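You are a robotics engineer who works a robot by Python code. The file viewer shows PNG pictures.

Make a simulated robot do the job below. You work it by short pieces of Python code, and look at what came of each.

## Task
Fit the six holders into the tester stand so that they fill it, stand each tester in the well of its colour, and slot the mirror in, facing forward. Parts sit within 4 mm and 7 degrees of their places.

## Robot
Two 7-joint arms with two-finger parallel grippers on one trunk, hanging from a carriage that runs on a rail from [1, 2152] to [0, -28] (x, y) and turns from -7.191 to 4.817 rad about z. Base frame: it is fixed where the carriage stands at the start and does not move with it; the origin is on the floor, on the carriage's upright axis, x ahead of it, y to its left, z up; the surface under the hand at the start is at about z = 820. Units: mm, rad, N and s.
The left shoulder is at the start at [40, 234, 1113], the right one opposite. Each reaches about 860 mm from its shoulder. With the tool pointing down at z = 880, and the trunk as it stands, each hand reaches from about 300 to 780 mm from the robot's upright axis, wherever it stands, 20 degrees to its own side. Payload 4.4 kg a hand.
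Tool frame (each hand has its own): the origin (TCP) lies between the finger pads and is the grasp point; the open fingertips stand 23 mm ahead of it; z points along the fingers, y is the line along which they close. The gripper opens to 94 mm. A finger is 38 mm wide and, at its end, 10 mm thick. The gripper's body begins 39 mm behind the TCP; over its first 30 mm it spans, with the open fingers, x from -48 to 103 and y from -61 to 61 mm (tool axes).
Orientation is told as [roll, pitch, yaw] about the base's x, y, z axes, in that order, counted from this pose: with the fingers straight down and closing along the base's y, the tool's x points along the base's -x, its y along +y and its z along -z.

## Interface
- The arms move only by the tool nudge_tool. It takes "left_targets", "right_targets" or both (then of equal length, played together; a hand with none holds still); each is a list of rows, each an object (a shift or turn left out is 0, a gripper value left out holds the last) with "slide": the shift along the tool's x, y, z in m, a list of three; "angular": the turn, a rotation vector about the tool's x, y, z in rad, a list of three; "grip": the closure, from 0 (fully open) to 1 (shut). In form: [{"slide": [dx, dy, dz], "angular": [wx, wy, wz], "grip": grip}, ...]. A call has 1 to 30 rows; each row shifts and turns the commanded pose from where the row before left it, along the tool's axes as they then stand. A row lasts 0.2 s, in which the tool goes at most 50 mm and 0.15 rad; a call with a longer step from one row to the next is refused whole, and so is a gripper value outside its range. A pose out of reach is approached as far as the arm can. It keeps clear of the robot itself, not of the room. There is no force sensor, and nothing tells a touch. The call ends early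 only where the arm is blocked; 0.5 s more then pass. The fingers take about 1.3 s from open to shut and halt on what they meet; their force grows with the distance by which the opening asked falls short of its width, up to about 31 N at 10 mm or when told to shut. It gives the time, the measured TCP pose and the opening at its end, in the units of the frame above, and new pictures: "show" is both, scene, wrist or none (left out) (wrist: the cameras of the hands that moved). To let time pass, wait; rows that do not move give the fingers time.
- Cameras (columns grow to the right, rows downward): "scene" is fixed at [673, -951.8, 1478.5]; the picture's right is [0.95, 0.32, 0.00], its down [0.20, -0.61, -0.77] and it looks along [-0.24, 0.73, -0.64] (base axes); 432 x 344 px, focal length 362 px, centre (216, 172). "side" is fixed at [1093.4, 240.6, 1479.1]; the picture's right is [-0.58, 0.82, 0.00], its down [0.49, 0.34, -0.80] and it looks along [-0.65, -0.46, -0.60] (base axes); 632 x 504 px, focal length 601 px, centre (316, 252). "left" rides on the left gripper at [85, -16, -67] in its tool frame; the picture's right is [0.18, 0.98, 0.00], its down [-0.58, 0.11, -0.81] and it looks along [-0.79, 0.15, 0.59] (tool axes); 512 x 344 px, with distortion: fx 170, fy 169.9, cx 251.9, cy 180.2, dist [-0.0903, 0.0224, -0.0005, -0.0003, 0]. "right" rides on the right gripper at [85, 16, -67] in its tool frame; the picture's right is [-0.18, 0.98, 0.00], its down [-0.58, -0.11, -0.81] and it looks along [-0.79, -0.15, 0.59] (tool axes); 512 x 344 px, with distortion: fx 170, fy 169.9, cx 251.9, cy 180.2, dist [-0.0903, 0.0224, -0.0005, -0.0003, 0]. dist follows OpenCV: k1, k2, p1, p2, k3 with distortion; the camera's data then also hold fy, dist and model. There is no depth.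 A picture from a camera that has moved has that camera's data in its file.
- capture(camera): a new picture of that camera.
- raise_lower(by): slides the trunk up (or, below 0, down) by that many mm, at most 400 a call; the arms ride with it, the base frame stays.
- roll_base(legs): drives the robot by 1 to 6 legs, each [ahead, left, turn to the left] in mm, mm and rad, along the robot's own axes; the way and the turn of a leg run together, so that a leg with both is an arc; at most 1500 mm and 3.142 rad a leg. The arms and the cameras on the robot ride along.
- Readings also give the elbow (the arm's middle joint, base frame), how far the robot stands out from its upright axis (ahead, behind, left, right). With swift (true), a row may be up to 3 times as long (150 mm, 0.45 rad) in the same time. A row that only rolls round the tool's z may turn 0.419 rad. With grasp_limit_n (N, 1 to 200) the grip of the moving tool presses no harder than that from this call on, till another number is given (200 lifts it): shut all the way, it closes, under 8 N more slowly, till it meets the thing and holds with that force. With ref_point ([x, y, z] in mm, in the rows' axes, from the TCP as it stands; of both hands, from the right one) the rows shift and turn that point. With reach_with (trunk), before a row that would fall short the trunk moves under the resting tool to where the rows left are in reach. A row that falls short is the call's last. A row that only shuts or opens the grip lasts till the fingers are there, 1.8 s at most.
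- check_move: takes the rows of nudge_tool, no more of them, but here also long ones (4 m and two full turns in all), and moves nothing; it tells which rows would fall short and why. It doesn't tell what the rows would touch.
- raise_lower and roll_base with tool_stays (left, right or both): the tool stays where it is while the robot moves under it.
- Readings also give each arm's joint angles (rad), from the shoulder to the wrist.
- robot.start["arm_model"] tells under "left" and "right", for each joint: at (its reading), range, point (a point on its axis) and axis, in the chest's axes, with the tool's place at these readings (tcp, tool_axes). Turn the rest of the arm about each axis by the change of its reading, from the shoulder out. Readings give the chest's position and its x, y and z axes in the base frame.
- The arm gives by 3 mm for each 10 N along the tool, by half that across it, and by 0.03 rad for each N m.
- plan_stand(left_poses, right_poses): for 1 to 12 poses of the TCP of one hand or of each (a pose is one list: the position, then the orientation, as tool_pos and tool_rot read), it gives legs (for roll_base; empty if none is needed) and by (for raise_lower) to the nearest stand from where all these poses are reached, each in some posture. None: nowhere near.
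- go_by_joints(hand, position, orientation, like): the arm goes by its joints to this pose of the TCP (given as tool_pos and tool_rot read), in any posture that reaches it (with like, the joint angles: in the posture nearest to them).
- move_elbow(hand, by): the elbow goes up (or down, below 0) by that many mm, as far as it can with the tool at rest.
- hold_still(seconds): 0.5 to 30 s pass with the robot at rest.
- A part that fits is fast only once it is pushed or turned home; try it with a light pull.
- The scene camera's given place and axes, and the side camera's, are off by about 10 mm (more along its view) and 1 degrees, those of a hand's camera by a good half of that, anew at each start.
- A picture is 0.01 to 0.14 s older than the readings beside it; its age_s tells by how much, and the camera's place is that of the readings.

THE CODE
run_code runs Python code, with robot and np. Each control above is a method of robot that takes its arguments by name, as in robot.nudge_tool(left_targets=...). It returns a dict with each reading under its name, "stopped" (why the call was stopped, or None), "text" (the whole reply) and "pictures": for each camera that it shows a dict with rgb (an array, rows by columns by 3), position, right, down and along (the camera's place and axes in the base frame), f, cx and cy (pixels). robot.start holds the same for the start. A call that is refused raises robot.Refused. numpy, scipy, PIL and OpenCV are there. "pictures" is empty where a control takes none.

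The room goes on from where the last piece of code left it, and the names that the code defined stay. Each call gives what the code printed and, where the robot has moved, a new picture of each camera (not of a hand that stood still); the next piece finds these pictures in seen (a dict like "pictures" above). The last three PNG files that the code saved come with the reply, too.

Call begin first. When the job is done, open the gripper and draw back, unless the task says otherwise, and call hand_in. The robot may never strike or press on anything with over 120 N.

Request:
begin()

```text
The code runs in /workdir/runs/start0.
t: 0.0
left_tool_pos: [447.9, -15.0, 1101.6]
left_tool_rot: [0.001, 0.0, 0.0]
left_finger_gap: 94.0
left_joint angles: [1.562, 0.192, -1.126, 1.735, 1.639, -2.011, 1.557]
left_elbow: [410.9, 277.3, 1120.9]
right_tool_pos: [369.3, -360.0, 1130.6]
right_tool_rot: [-0.001, 0.0, 0.002]
right_finger_gap: 94.1
right_joint angles: [1.703, 1.255, -1.141, 2.131, 1.925, -2.011, 0.963]
right_elbow: [178.8, -582.0, 1145.5]
trunk travel left (down, up): [-250.0, 520.0]
robot x, y, heading: [1.1, -0.2, 0.0]
stands out: [501.0, 94.0, 345.0, 658.0]
chest position: [0.1, -0.0, 1113.0]
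chest axes: [[1.0, 0.0, 0.0], [0.0, 1.0, 0.0], [0.0, 0.0, 1.0]]
at 0 s; pictures: scene, right, left, side
```

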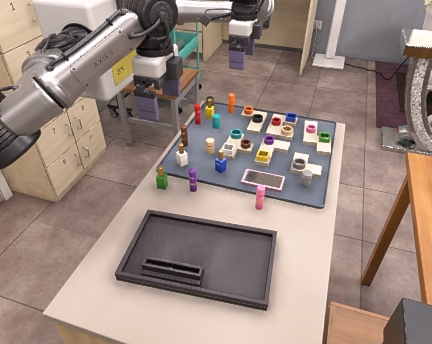

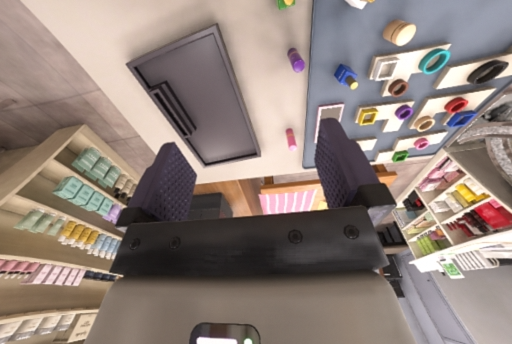

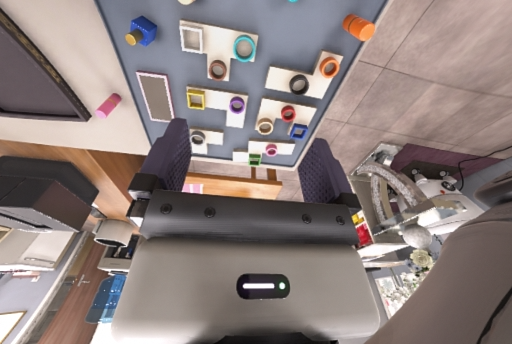

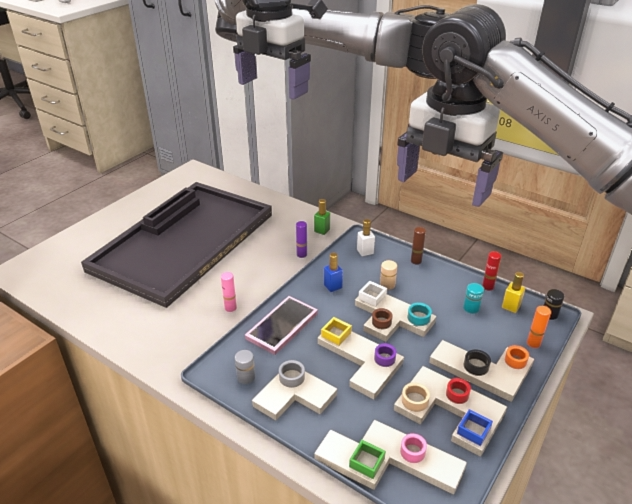

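```python
import cv2, json
from PIL import Image
print(robot.start.keys())
for k,v in robot.start.items():
    if k not in('pictures','text'): print(k,v)
P=robot.start['pictures']
for k,p in P.items():
    print(k,{a:b for a,b in p.items() if a!='rgb'})
def up(p,name,s=3,box=None):
    im=p['rgb'] if isinstance(p,dict) else p
    if box: im=im[box[1]:box[3],box[0]:box[2]]
    im=cv2.resize(im,None,fx=s,fy=s,interpolation=cv2.INTER_CUBIC)
    Image.fromarray(im).save(name)
up(P['side'],'a.png',3,(60,150,632,504))
up(P['scene'],'b.png',5,(100,70,360,320))
```

```text
dict_keys(['stopped', 'text', 't', 'left_tool_pos', 'left_tool_rot', 'left_finger_gap', 'left_joint angles', 'left_elbow', 'right_tool_pos', 'right_tool_rot', 'right_finger_gap', 'right_joint angles', 'right_elbow', 'trunk travel left (down, up)', 'robot x, y, heading', 'stands out', 'chest position', 'chest axes', 'pictures', 'arm_model'])
stopped None
t 0.0
left_tool_pos [447.9, -15.0, 1101.6]
left_tool_rot [0.001, 0.0, 0.0]
left_finger_gap 94.0
left_joint angles [1.562, 0.192, -1.126, 1.735, 1.639, -2.011, 1.557]
left_elbow [410.9, 277.3, 1120.9]
right_tool_pos [369.3, -360.0, 1130.6]
right_tool_rot [-0.001, 0.0, 0.002]
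right_finger_gap 94.1
right_joint angles [1.703, 1.255, -1.141, 2.131, 1.925, -2.011, 0.963]
right_elbow [178.8, -582.0, 1145.5]
trunk travel left (down, up) [-250.0, 520.0]
robot x, y, heading [1.1, -0.2, 0.0]
stands out [501.0, 94.0, 345.0, 658.0]
chest position [0.1, -0.0, 1113.0]
chest axes [[1.0, 0.0, 0.0], [0.0, 1.0, 0.0], [0.0, 0.0, 1.0]]
arm_model {'left': {'at': [1.56242, 0.19129, -1.12521, 1.73433, 1.63921, -2.0101, 1.55666], 'range': [[-1.15192, 2.96706], [-0.40143, 2.56563], [-2.56563, 2.56563], [0.03491, 2.51327], [-2.86234, 2.86234], [-2.00713, 2.00713], [-3.00197, 3.00197]], 'point': [[40.0, 161.4, 0.0], [40.0, 234.4, 0.0], [150.3, 255.7, -0.9], [413.1, 277.8, 10.4], [445.7, 184.9, 56.6], [448.5, -15.4, 150.7], [448.5, -15.4, 95.7]], 'axis': [[0.0, -1.0, 0.0], [0.0084, 0.0, 1.0], [-0.9817, -0.1901, 0.0082], [0.0744, -0.4232, -0.903], [-0.0129, 0.905, -0.4252], [-0.9999, -0.0143, 0.0], [0.0, -0.0001, 1.0]], 'slides': [False, False, False, False, False, False, False], 'tcp': [448.5, -15.4, -11.3], 'tool_axes': [[-1.0, -0.0001, 0.0], [-0.0001, 1.0, 0.0001], [0.0, 0.0001, -1.0]]}, 'right': {'at': [1.70431, 1.25489, -1.14197, 2.1307, 1.9251, -2.0101, 0.96325], 'range': [[-1.15192, 2.96706], [-0.40143, 2.56563], [-2.56563, 2.56563], [0.03491, 2.51327], [-2.86234, 2.86234], [-2.00713, 2.00713], [-3.00197, 3.00197]], 'point': [[40.0, -161.4, 0.0], [40.0, -234.3, 0.0], [74.6, -341.1, 4.7], [180.4, -581.5, 32.0], [255.6, -524.4, 86.1], [369.7, -359.7, 180.1], [369.7, -359.8, 125.1]], 'axis': [[0.0, -1.0, 0.0], [0.1331, 0.0, -0.9911], [0.308, -0.9505, 0.0413], [-0.5127, -0.1292, 0.8488], [0.5156, 0.7442, 0.4246], [0.8218, -0.5698, 0.0009], [0.0003, -0.001, -1.0]], 'slides': [False, False, False, False, False, False, False], 'tcp': [369.7, -359.9, 18.1], 'tool_axes':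 [[-1.0, -0.0012, -0.0003], [-0.0012, 1.0, -0.001], [0.0003, -0.001, -1.0]]}}
scene {'position': array([ 673. , -951.8, 1478.5]), 'right': array([0.9484, 0.3172, 0.    ]), 'down': array([ 0.2029, -0.6066, -0.7687]), 'along': array([-0.2438,  0.729 , -0.6396]), 'f': 361.6, 'cx': 216.0, 'cy': 172.0, 'age_s': 0.027}
right {'position': array([ 285.2, -344.6, 1197.7]), 'right': array([ 0.185 ,  0.9827, -0.0014]), 'down': array([ 0.5805, -0.1082,  0.807 ]), 'along': array([ 0.793 , -0.1501, -0.5905]), 'f': 170.0, 'cx': 251.9, 'cy': 180.2, 'fy': 169.9, 'dist': array([-0.0903,  0.0224, -0.0005, -0.0003,  0.    ]), 'model': 'radial', 'age_s': 0.036}
left {'position': array([ 364.1,  -31.5, 1167.1]), 'right': array([-0.1828,  0.9832, -0.0012]), 'down': array([0.58  , 0.1088, 0.8073]), 'along': array([ 0.7938,  0.1469, -0.5901]), 'f': 170.0, 'cx': 251.9, 'cy': 180.2, 'fy': 169.9, 'dist': array([-0.0903,  0.0224, -0.0005, -0.0003,  0.    ]), 'model': 'radial', 'age_s': 0.027}
side {'position': array([1093.4,  240.6, 1479.1]), 'right': array([-0.5755,  0.8178,  0.    ]), 'down': array([ 0.4903,  0.345 , -0.8004]), 'along': array([-0.6545, -0.4606, -0.5995]), 'f': 600.9, 'cx': 316.0, 'cy': 252.0, 'age_s': 0.038}
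at 0 s; pictures: a.png, b.png
```

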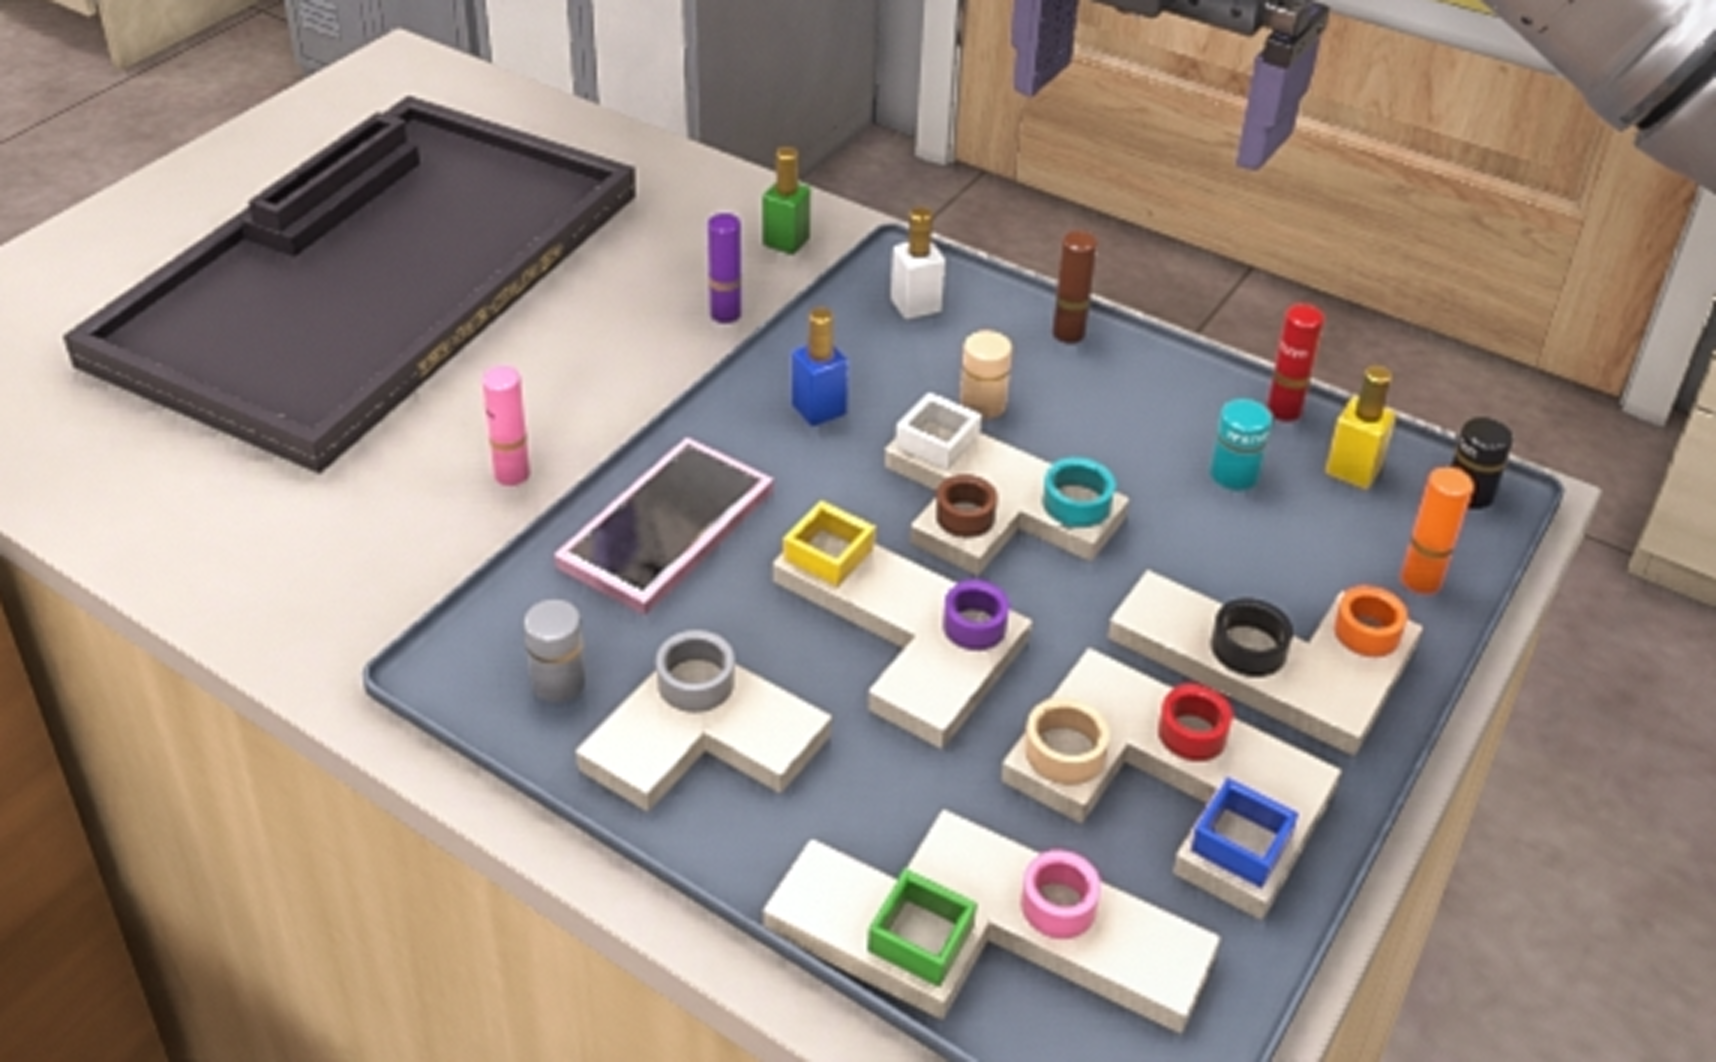

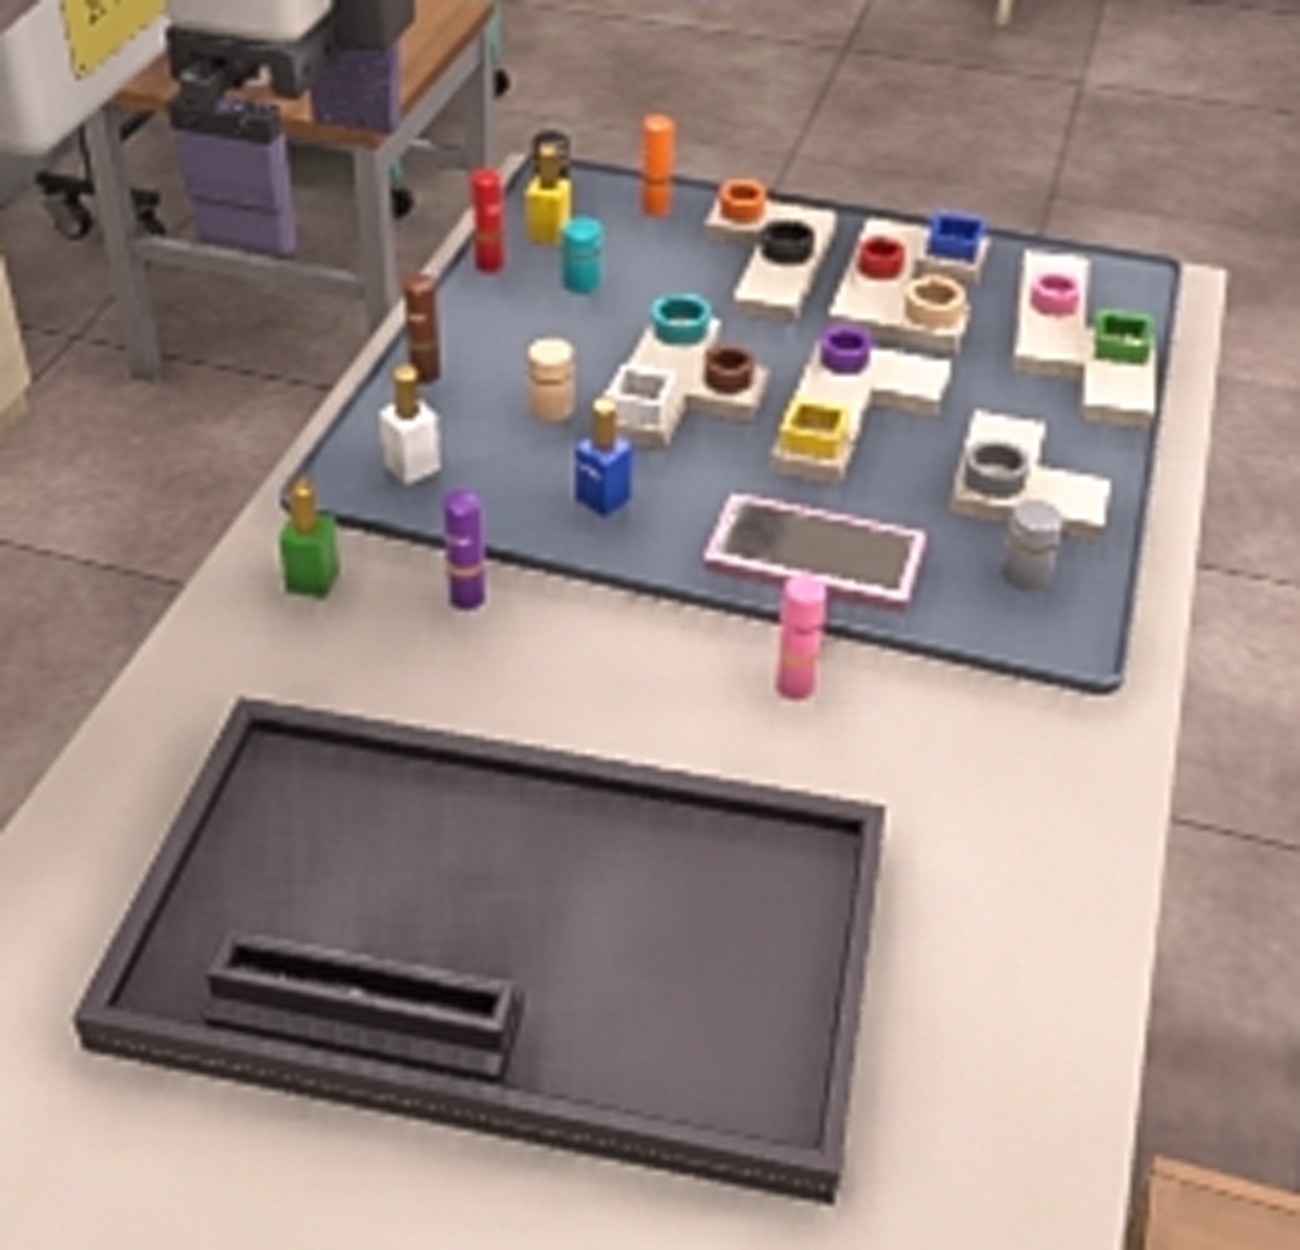

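```python
from scipy.spatial.transform import Rotation as Rot
def camR(p): 
    M=np.array([p['right'],p['down'],p['along']],float)
    U,S,Vt=np.linalg.svd(M); return U@Vt
def proj(p,X):
    X=np.asarray(X,float); c=(X-p['position'])@camR(p).T
    x=c[...,0]/c[...,2]; y=c[...,1]/c[...,2]
    if 'dist' in p:
        k1,k2,p1,p2,k3=p['dist']; r2=x*x+y*y
        rad=1+k1*r2+k2*r2*r2+k3*r2**3
        x,y=x*rad+2*p1*x*y+p2*(r2+2*x*x), y*rad+p1*(r2+2*y*y)+2*p2*x*y
    u=p['f']*x+p['cx']; v=p.get('fy',p['f'])*y+p['cy']
    u=np.where(c[...,2]>1,u,-1e4)
    return np.stack([u,v],-1)
def ray(p,uv):
    uv=np.asarray(uv,float).reshape(-1,1,2)
    K=np.array([[p['f'],0,p['cx']],[0,p.get('fy',p['f']),p['cy']],[0,0,1]])
    n=cv2.undistortPointsIter(uv,K,np.array(p.get('dist',np.zeros(5)),float),None,None,(3,100,1e-10)).reshape(-1,2)
    d=np.c_[n,np.ones(len(n))]@camR(p)
    return d/np.linalg.norm(d,axis=1,keepdims=True)
def onz(p,uv,z):
    d=ray(p,uv); t=(z-p['position'][2])/d[:,2]
    return p['position']+d*t[:,None]
def ortho(p,z,x0,x1,y0,y1,s=2,grid=50):
    # picture: columns = +x , rows = -y (top view)
    xs=x0+(np.arange(int((x1-x0)*s)))/s; ys=y1-(np.arange(int((y1-y0)*s)))/s
    X,Y=np.meshgrid(xs,ys); uv=proj(p,np.stack([X,Y,np.full_like(X,z)],-1)).astype(np.float32)
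    im=cv2.remap(p['rgb'],uv[...,0],uv[...,1],cv2.INTER_CUBIC)
    if grid:
        o=im.copy()
        for x in range(int(np.ceil(x0/grid)*grid),int(x1),grid):
            c=int(round((x-x0)*s)); cv2.line(o,(c,0),(c,im.shape[0]),(0,255,255),1)
        for y in range(int(np.ceil(y0/grid)*grid),int(y1),grid):
            r=int(round((y1-y)*s)); cv2.line(o,(0,r),(im.shape[1],r),(0,255,255),1)
        im=cv2.addWeighted(im,0.7,o,0.3,0)
        for x in range(int(np.ceil(x0/grid)*grid),int(x1),grid):
            cv2.putText(im,str(x),(int((x-x0)*s)+2,12),0,0.45,(255,255,0),1)
        for y in range(int(np.ceil(y0/grid)*grid),int(y1),grid):
            cv2.putText(im,str(y),(2,int((y1-y)*s)-2),0,0.45,(255,255,0),1)
    return im
def save(im,n): Image.fromarray(im).save(n)
save(ortho(P['side'],834,230,830,-650,250,1.5),'a.png')
save(ortho(P['scene'],834,230,830,-650,250,1.5),'b.png')
save(ortho(P['left'],834,230,830,-650,250,1.5),'c.png')
```

```text
at 0 s; pictures: a.png, b.png, c.png
```

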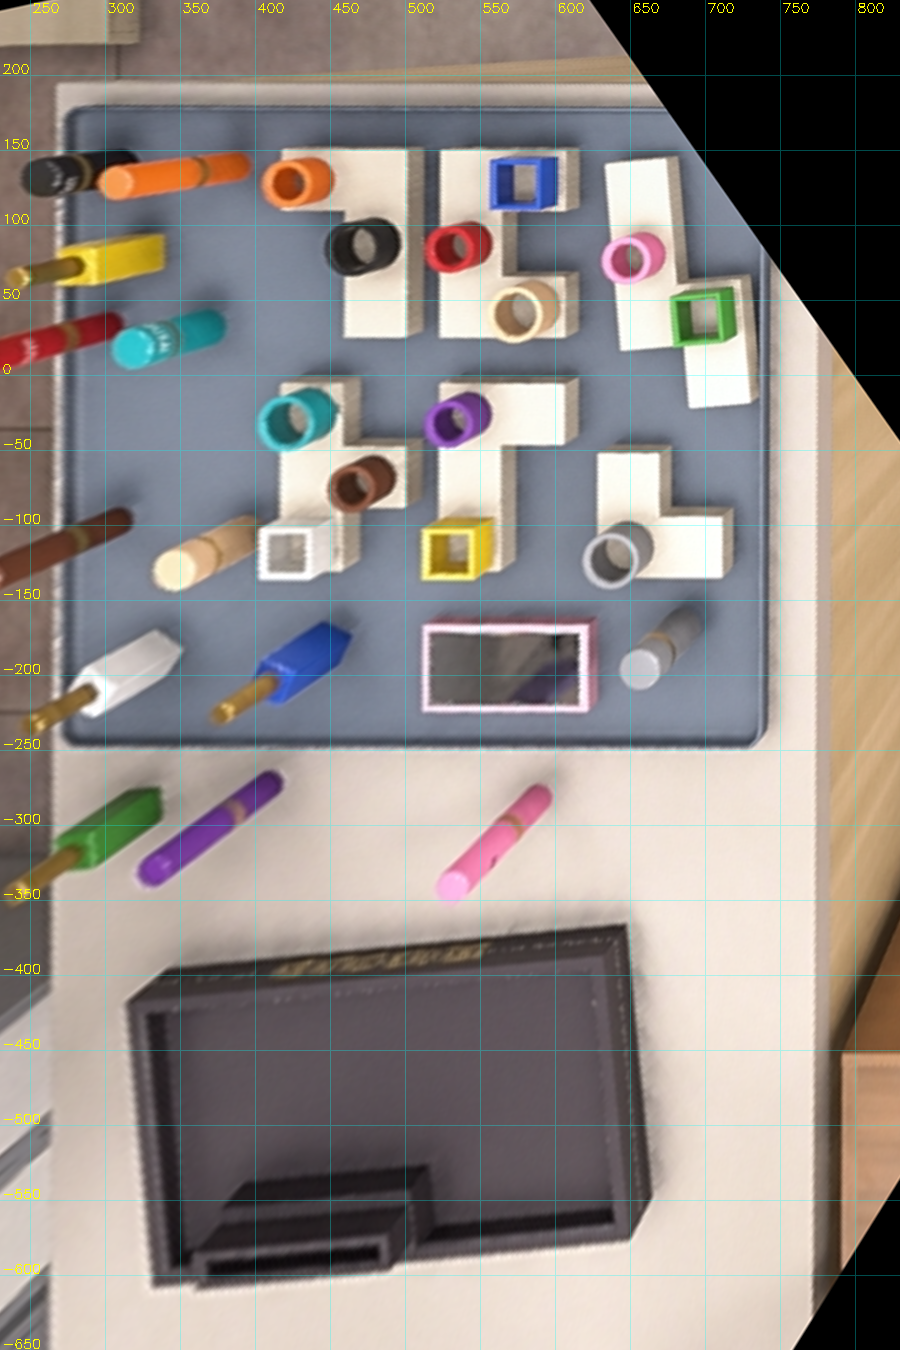

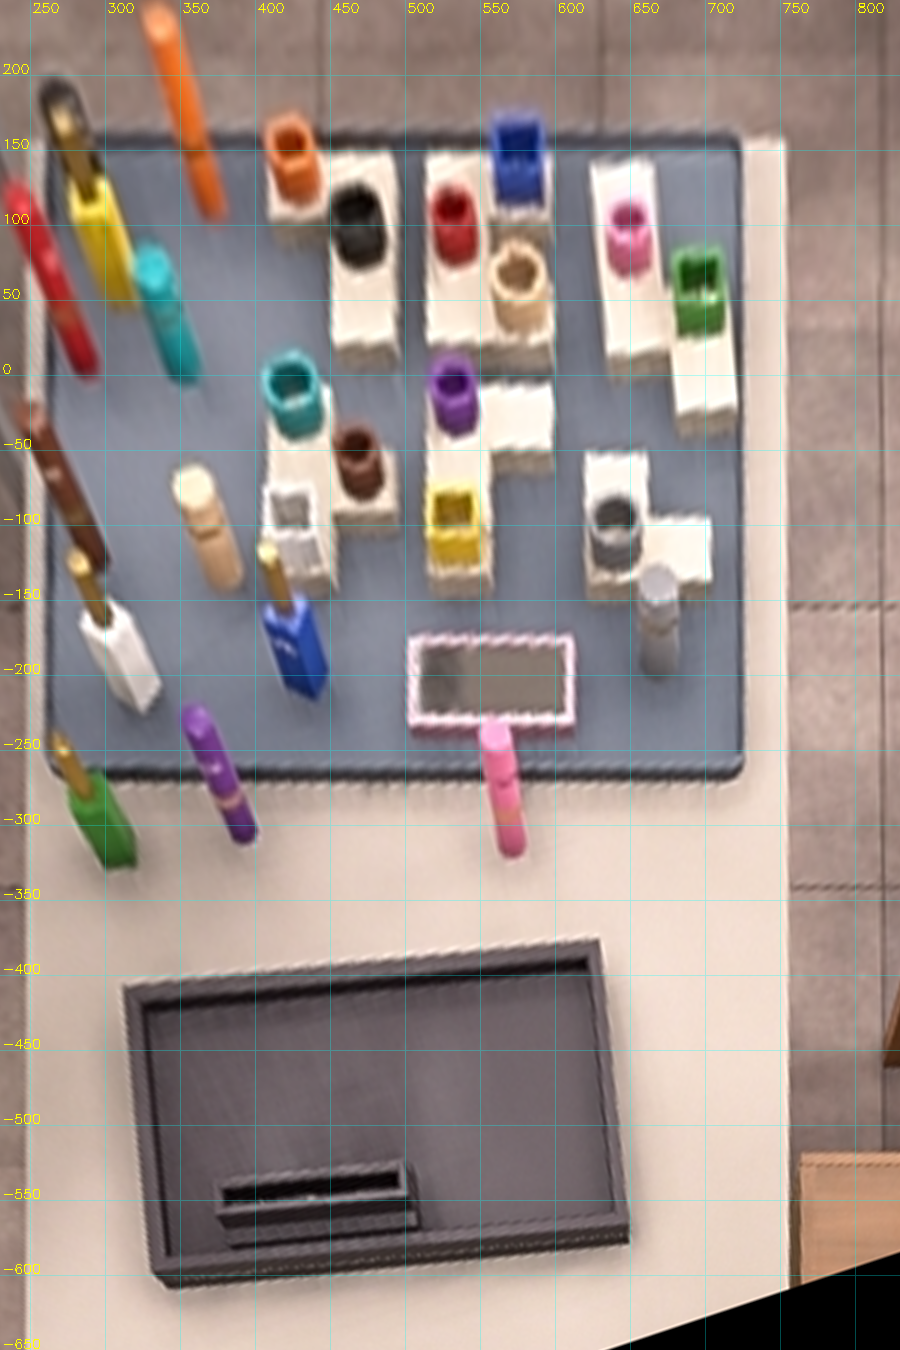

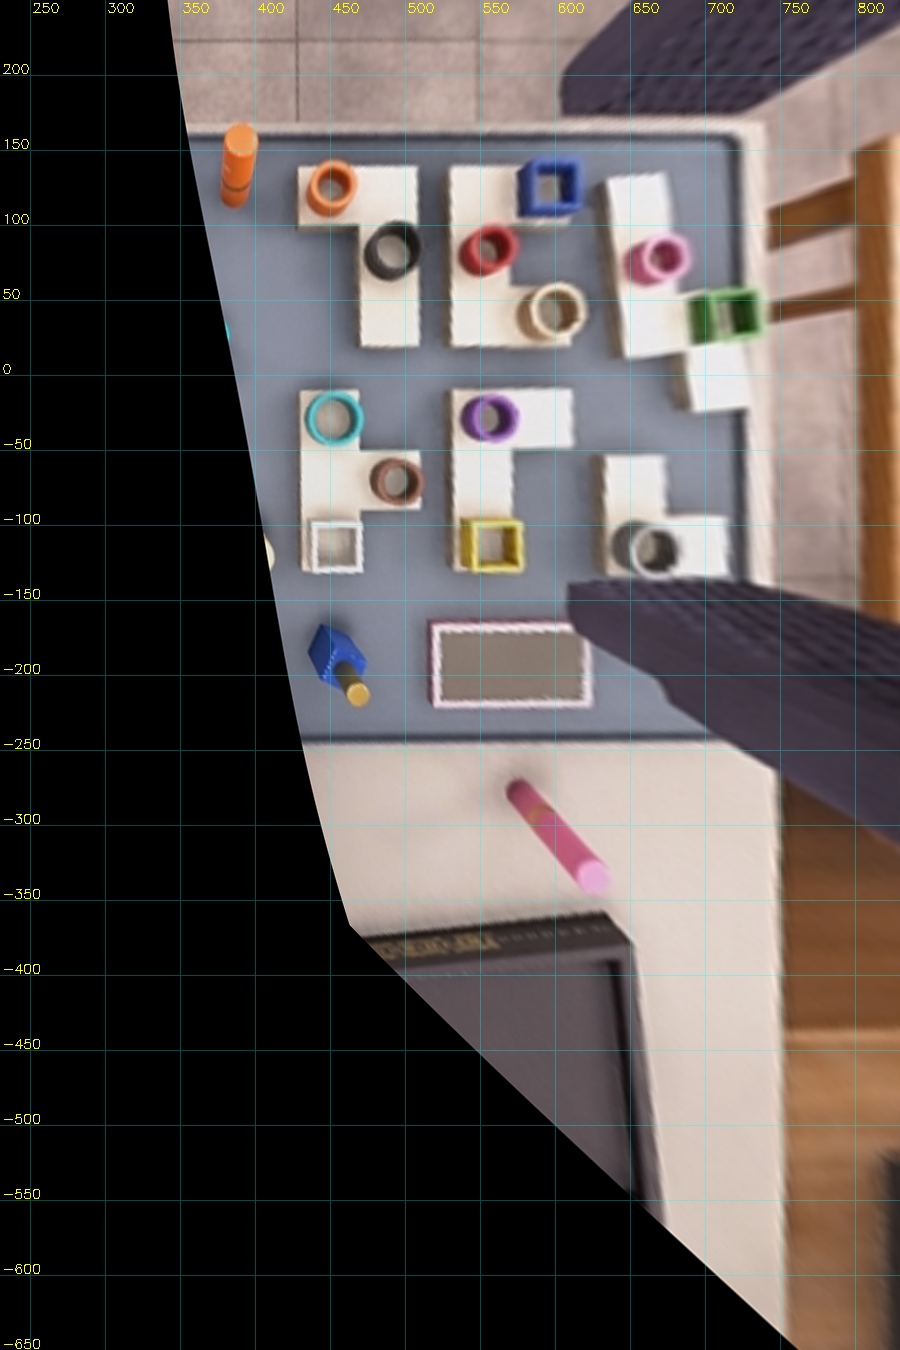

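```python
import time, pickle
R0=np.diag([-1.,1,-1])
def rpy2R(r): return Rot.from_euler('xyz',r).as_matrix()@R0
def R2rpy(R): return Rot.from_matrix(R@R0.T).as_euler('xyz')
def Rdown(yaw_deg,pitch_deg=0,roll_deg=0):
    return Rot.from_euler('xyz',np.radians([roll_deg,pitch_deg,yaw_deg])).as_matrix()@R0
S={'last':robot.start}
def upd(r):
    if 'left_tool_pos' in r: S['last']=r
    if r.get('stopped'): print('STOPPED:',r['stopped'])
    return r
def pose(h):
    r=S['last']; return np.array(r[h+'_tool_pos'],float), rpy2R(r[h+'_tool_rot'])
def mkrows(p0,Ra,wps,step=40,astep=0.13):
    rows=[]
    for (p1,Rb) in wps:
        p1=np.array(p1,float)
        rv=Rot.from_matrix(Ra.T@Rb).as_rotvec()
        n=max(1,int(np.ceil(max(np.linalg.norm(p1-p0)/step,np.linalg.norm(rv)/astep))))
        Rk=Ra
        for k in range(n):
            rows.append({'slide':list(map(float,Rk.T@(p1-p0)/n/1000)),'angular':list(map(float,rv/n))})
            Rk=Rk@Rot.from_rotvec(rv/n).as_matrix()
        p0,Ra=p1,Rb
    return rows
def chk(h,wps):
    p,R=pose(h); rows=mkrows(p,R,wps,step=1e4,astep=10)
    r=robot.check_move(**{h+'_targets':rows}); print(r['text'][:700]); return r
chk('right',[([480,-480,1000],Rdown(0))])
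chk('right',[([600,-420,860],Rdown(0))])
chk('right',[([700,40,860],Rdown(0))])
chk('left',[([700,40,860],Rdown(0))])
chk('left',[([600,-420,860],Rdown(0))])
r=robot.capture(camera='right'); print(r.keys()); print(r['text'])
```

```text
every row is in reach
every row is in reach
right hand would fall short: row 1 (row 1: the arm would meet the other arm; short by 29.0 mm and 0.0 rad; no clear posture reaches the last pose from here; it does with the tool turned by [0.367, -0.367, 0.0] rad about the base axes; with reach_with the robot looks for a place from which the rows are in reach)
every row is in reach
left hand would fall short: row 1 (row 1: joint 2 at its end (1 is at the shoulder); short by 232.0 mm and 0.0 rad; no clear posture reaches the last pose from here; with reach_with the robot looks for a place from which the rows are in reach)
dict_keys(['stopped', 'text', 'taken', 'pictures'])
taken
at 0 s; pictures: scene, side
```

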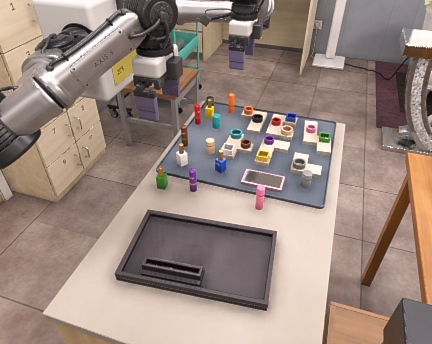

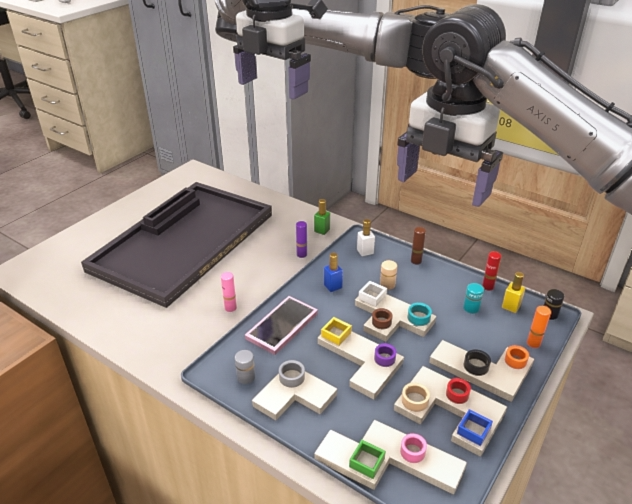

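```python
SH=[]  # shots
def shot(h,tag=''):
    r=robot.capture(camera=h); p=dict(r['pictures'][h]); 
    if h in('left','right'):
        p['tp'],p['tR']=pose(h); p['gap']=S['last'][h+'_finger_gap']
    p['cam']=h; p['tag']=tag; SH.append(p); return p
def go(h,wps,step=40,astep=0.13,grip=None,verbose=True,**kw):
    p,R=pose(h); rows=mkrows(p,R,wps,step,astep)
    if grip is not None: rows[0]['grip']=grip
    for i in range(0,len(rows),30):
        r=upd(robot.nudge_tool(**{h+'_targets':rows[i:i+30]},**kw))
        if r.get('stopped'): break
    p,R=pose(h)
    e=p-np.array(wps[-1][0]); er=Rot.from_matrix(R@wps[-1][1].T).as_rotvec()
    if verbose: print(h,'at',p,'err',e.round(1),np.degrees(er).round(2),'gap',r[h+'_finger_gap'],'q',r[h+'_joint angles'],'elb',r[h+'_elbow'],'chest',r['chest position'][2])
    return r
for k in('scene','side','left','right'): shot(k,'start')
r=go('left',[([480,0,1000],Rdown(0))]); print(r['text']); shot('left')
r=go('left',[([480,0,1000],Rdown(0,20))]); shot('left')
up(SH[-2],'a.png',2);up(SH[-1],'b.png',2)
```

```text
left at [ 4.8100e+02 -6.0000e-01  1.0004e+03] err [ 1.  -0.6  0.4] [ 0.06  0.11 -0.  ] gap 94.0 q [1.539, 0.293, -1.4, 1.733, 1.567, -1.737, 1.436] elb [406.1, 313.5, 1111.3] chest 1115.1
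t: 1.1
left_tool_pos: [481.0, -0.6, 1000.4]
left_tool_rot: [0.001, 0.002, 0.0]
left_finger_gap: 94.0
left_joint angles: [1.539, 0.293, -1.4, 1.733, 1.567, -1.737, 1.436]
left_elbow: [406.1, 313.5, 1111.3]
right_tool_pos: [369.3, -360.1, 1130.7]
right_tool_rot: [-0.001, 0.0, 0.002]
right_finger_gap: 94.1
right_joint angles: [1.686, 1.255, -1.126, 2.133, 1.92, -2.011, 0.965]
right_elbow: [180.4, -582.1, 1142.6]
left joints allow a turn about the tool's z of: [4.363, -1.571]
trunk travel left (down, up): [-250.0, 520.0]
robot x, y, heading: [1.1, -0.2, 0.0]
stands out: [529.0, 94.0, 376.0, 658.0]
chest position: [-0.3, -0.6, 1115.1]
chest axes: [[1.0, 0.0, 0.0], [0.0, 1.0, -0.0001], [0.0, 0.0001, 1.0]]
left at [ 4.8020e+02 -6.0000e-01  1.0004e+03] err [ 0.2 -0.6  0.4] [ 0.05 -0.06 -0.02] gap 94.0 q [1.557, 0.257, -1.449, 1.534, 1.89, -1.782, 1.33] elb [410.3, 298.2, 1116.5] chest 1115.6
at 2 s; pictures: scene, left, side, a.png, b.png
```

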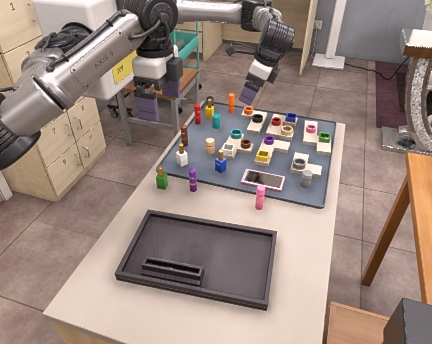

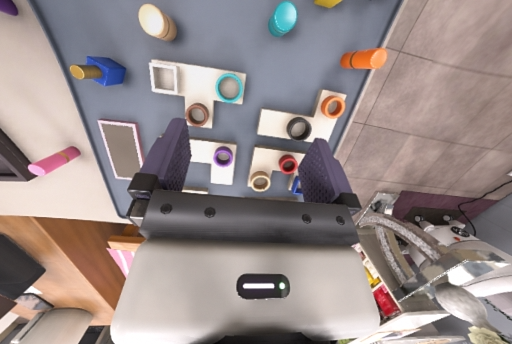

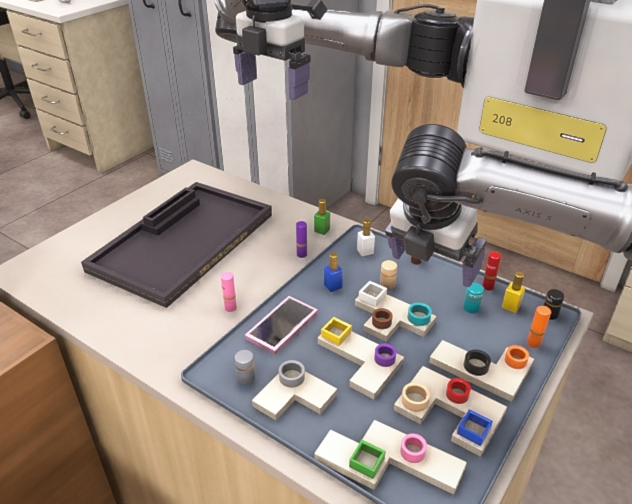

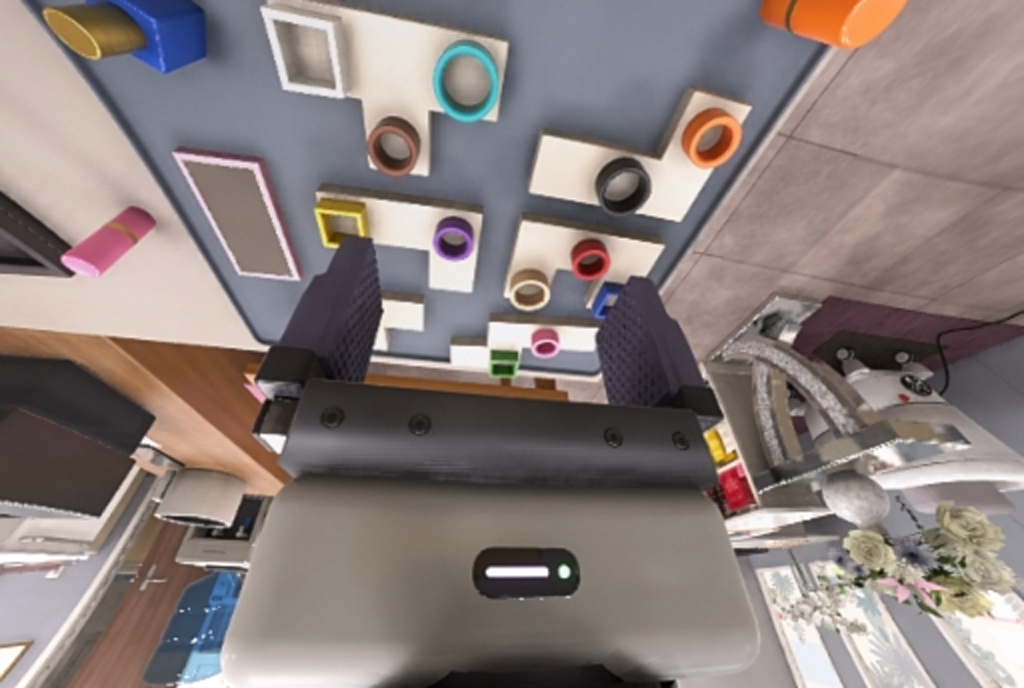

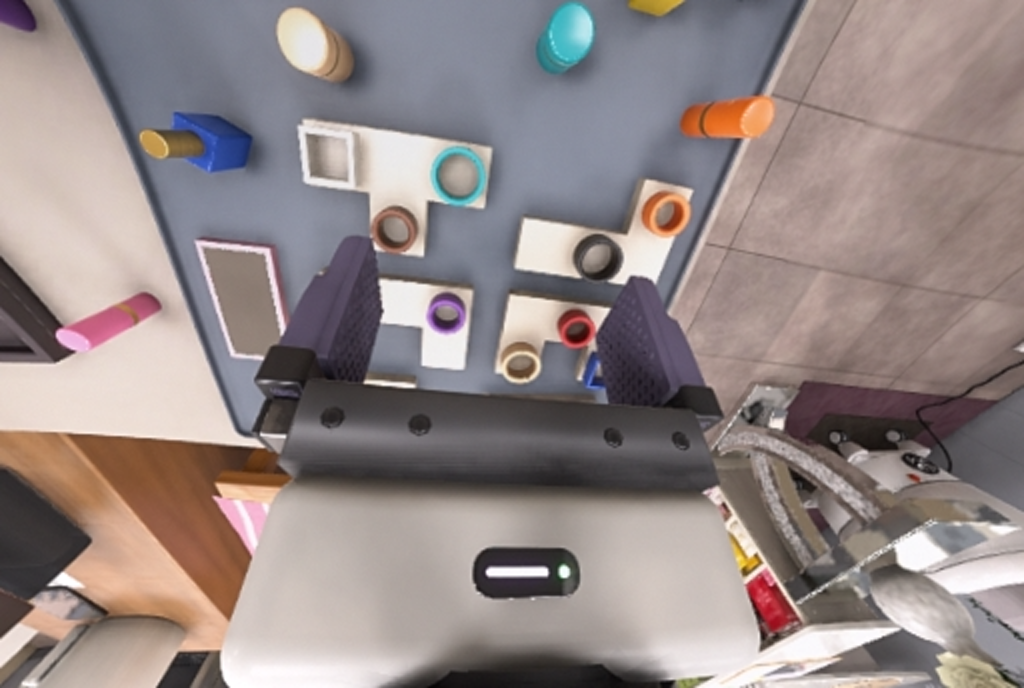

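```python
np.set_printoptions(suppress=True,linewidth=200)
def tryshot(h,pos,R,tag='survey'):
    p,Rc=pose(h); rows=mkrows(p,Rc,[(pos,R)])
    c=robot.check_move(**{h+'_targets':rows[:30]})
    if 'every row' not in c['text']: print('skip',pos,c['text'][:200]); return None
    go(h,[(pos,R)]); robot.hold_still(seconds=0.5); upd(robot.hold_still(seconds=0.5)); return shot(h,tag)
for pos,R in [([560,60,975],Rdown(0,10)),([640,30,975],Rdown(0,0)),([540,-60,975],Rdown(0,5)),([560,0,980],Rdown(-50,10)),([560,0,980],Rdown(-100,10)),([500,20,980],Rdown(-170,5)),([520,60,980],Rdown(-60,0)),([540,60,980],Rdown(60,10))]:
    tryshot('left',pos,R)
def mont(ps,n,cols=3,s=1):
    ims=[cv2.resize(p['rgb'] if isinstance(p,dict) else p,None,fx=s,fy=s,interpolation=cv2.INTER_CUBIC) for p in ps]
    while len(ims)%cols: ims.append(np.zeros_like(ims[0]))
    save(np.vstack([np.hstack(ims[i:i+cols]) for i in range(0,len(ims),cols)]),n)
mont(SH[6:],'a.png')
```

```text
left at [559.6  60.8 973.7] err [-0.4  0.8 -1.3] [-0.23 -0.2  -0.08] gap 94.0 q [1.543, 0.342, -1.477, 1.408, 1.686, -1.728, 1.08] elb [402.4, 331.6, 1109.4] chest 1116.5
left at [639.7  30.8 973.5] err [-0.3  0.8 -1.5] [ 0.    0.4  -0.06] gap 94.0 q [1.564, 0.166, -1.496, 1.068, 1.534, -1.637, 0.901] elb [414.5, 266.6, 1117.6] chest 1116.9
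left at [539.6 -63.1 975.1] err [-0.4 -3.1  0.1] [ 0.11 -0.07  0.1 ] gap 94.0 q [1.56, 0.082, -1.499, 1.314, 1.623, -1.663, 1.239] elb [414.0, 233.2, 1117.8] chest 1118.8
left at [559.    0.9 979.3] err [-1.   0.9 -0.7] [ 0.18  0.   -0.04] gap 94.0 q [1.59, 0.159, -1.539, 1.306, 1.627, -1.778, 0.281] elb [416.6, 260.1, 1126.1] chest 1118.3
left at [560.5  -0.1 981.2] err [ 0.5 -0.1  1.2] [ 0.15  0.03 -0.03] gap 94.0 q [1.6, 0.169, -1.55, 1.389, 1.506, -1.754, -0.534] elb [414.6, 266.8, 1129.1] chest 1118.3
left at [499.6  19.3 979.2] err [-0.4 -0.7 -0.8] [-0.17 -0.01 -0.18] gap 94.0 q [1.59, 0.353, -1.527, 1.759, 1.511, -1.613, -1.564] elb [402.5, 333.8, 1125.5] chest 1117.0
left at [519.7  59.9 980.1] err [-0.3 -0.1  0.1] [ 0.23 -0.06  0.35] gap 94.0 q [1.545, 0.424, -1.478, 1.698, 1.555, -1.658, 0.229] elb [394.5, 363.4, 1116.4] chest 1121.9
left at [541.2  62.  980.2] err [1.2 2.  0.2] [-0.39 -0.16 -0.18] gap 94.0 q [1.524, 0.449, -1.456, 1.595, 1.672, -1.559, 2.194] elb [391.4, 371.4, 1110.2] chest 1123.1
at 27 s; pictures: scene, left, side, a.png
```

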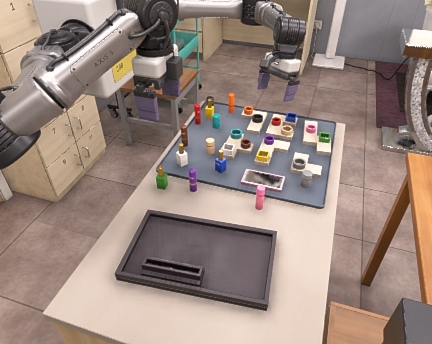

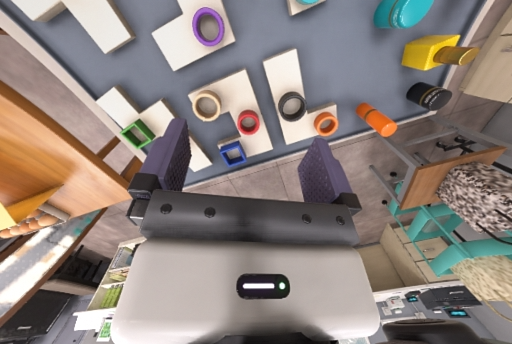

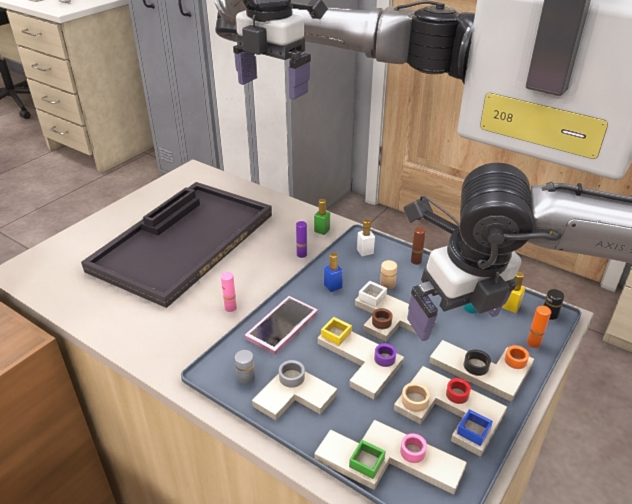

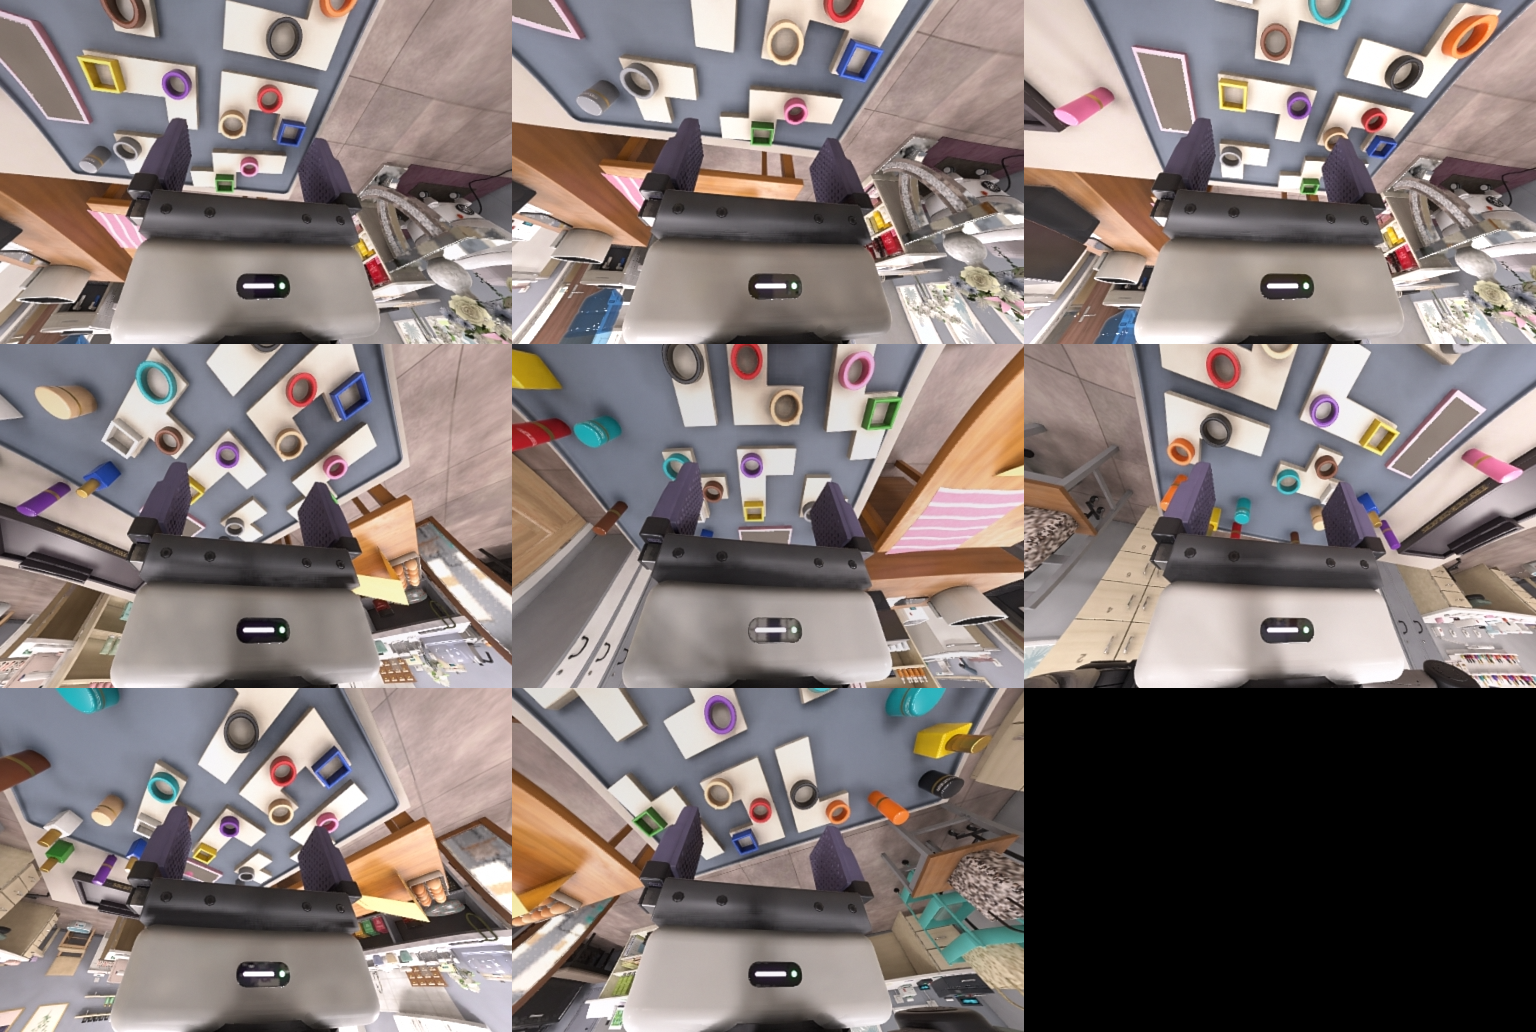

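```python
go('left',[([500,150,1050],Rdown(20)),([380,400,1060],Rdown(30))])
n0=len(SH)
for pos,R in [([450,-480,1000],Rdown(0,10)),([560,-480,980],Rdown(0,15)),([480,-500,980],Rdown(-60,15)),([480,-540,980],Rdown(-90,20)),([480,-470,980],Rdown(60,15)),([480,-420,980],Rdown(90,20)),([400,-300,1000],Rdown(60,10)),([400,-220,1000],Rdown(0,10))]:
    tryshot('right',pos,R)
mont(SH[n0:],'a.png')
```

```text
left at [ 377.5  397.5 1059.8] err [-2.5 -2.5 -0.2] [ 0.11 -0.07  0.08] gap 94.0 q [1.595, 1.395, -1.279, 2.161, 1.749, -1.827, 1.316] elb [134.5, 597.1, 1132.6] chest 1123.2
right at [ 449.8 -479.8 1000.8] err [-0.2  0.2  0.8] [ 0.17  0.03 -0.03] gap 94.1 q [1.396, 1.286, -1.237, 1.724, 1.625, -1.897, 0.447] elb [176.4, -585.4, 1107.2] chest 1119.9
right at [ 555.2 -480.3  977.7] err [-4.8 -0.3 -2.3] [0.06 0.18 0.04] gap 94.1 q [1.511, 0.967, -1.405, 1.21, 1.562, -1.927, 0.251] elb [277.9, -526.2, 1105.0] chest 1115.1
right at [ 481.3 -501.5  980.2] err [ 1.3 -1.5  0.2] [-0.15  0.17 -0.1 ] gap 94.1 q [1.447, 1.271, -1.339, 1.517, 1.782, -1.752, 1.328] elb [180.8, -582.5, 1103.0] chest 1110.8
right at [ 479.  -539.2  978.8] err [-1.   0.8 -1.2] [ 0.28 -0.11 -0.05] gap 94.1 q [1.401, 1.349, -1.316, 1.443, 1.876, -1.618, 1.682] elb [152.8, -592.9, 1106.9] chest 1116.4
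right at [ 479.9 -469.9  980.4] err [-0.1  0.1  0.4] [-0.2   0.24  0.3 ] gap 94.1 q [1.445, 1.192, -1.358, 1.733, 1.403, -1.904, -0.548] elb [207.3, -568.8, 1105.4] chest 1118.2
right at [ 480.1 -420.7  980.1] err [ 0.1 -0.7  0.1] [0.06 0.05 0.22] gap 94.1 q [1.45, 1.147, -1.381, 1.904, 1.283, -1.897, -0.878] elb [223.3, -562.7, 1103.1] chest 1118.2
right at [ 398.3 -300.8 1000.4] err [-1.7 -0.8  0.4] [-0.06 -0.16 -0.33] gap 94.1 q [1.552, 1.087, -1.426, 2.196, 1.648, -1.854, 0.072] elb [237.4, -553.6, 1123.2] chest 1121.9
right at [ 400.4 -219.9 1000.1] err [0.4 0.1 0.1] [-0.    0.08  0.17] gap 94.1 q [1.546, 0.922, -1.419, 2.147, 1.798, -1.747, 1.25] elb [288.7, -513.9, 1121.8] chest 1120.0
at 53 s; pictures: scene, right, left, side, a.png
```

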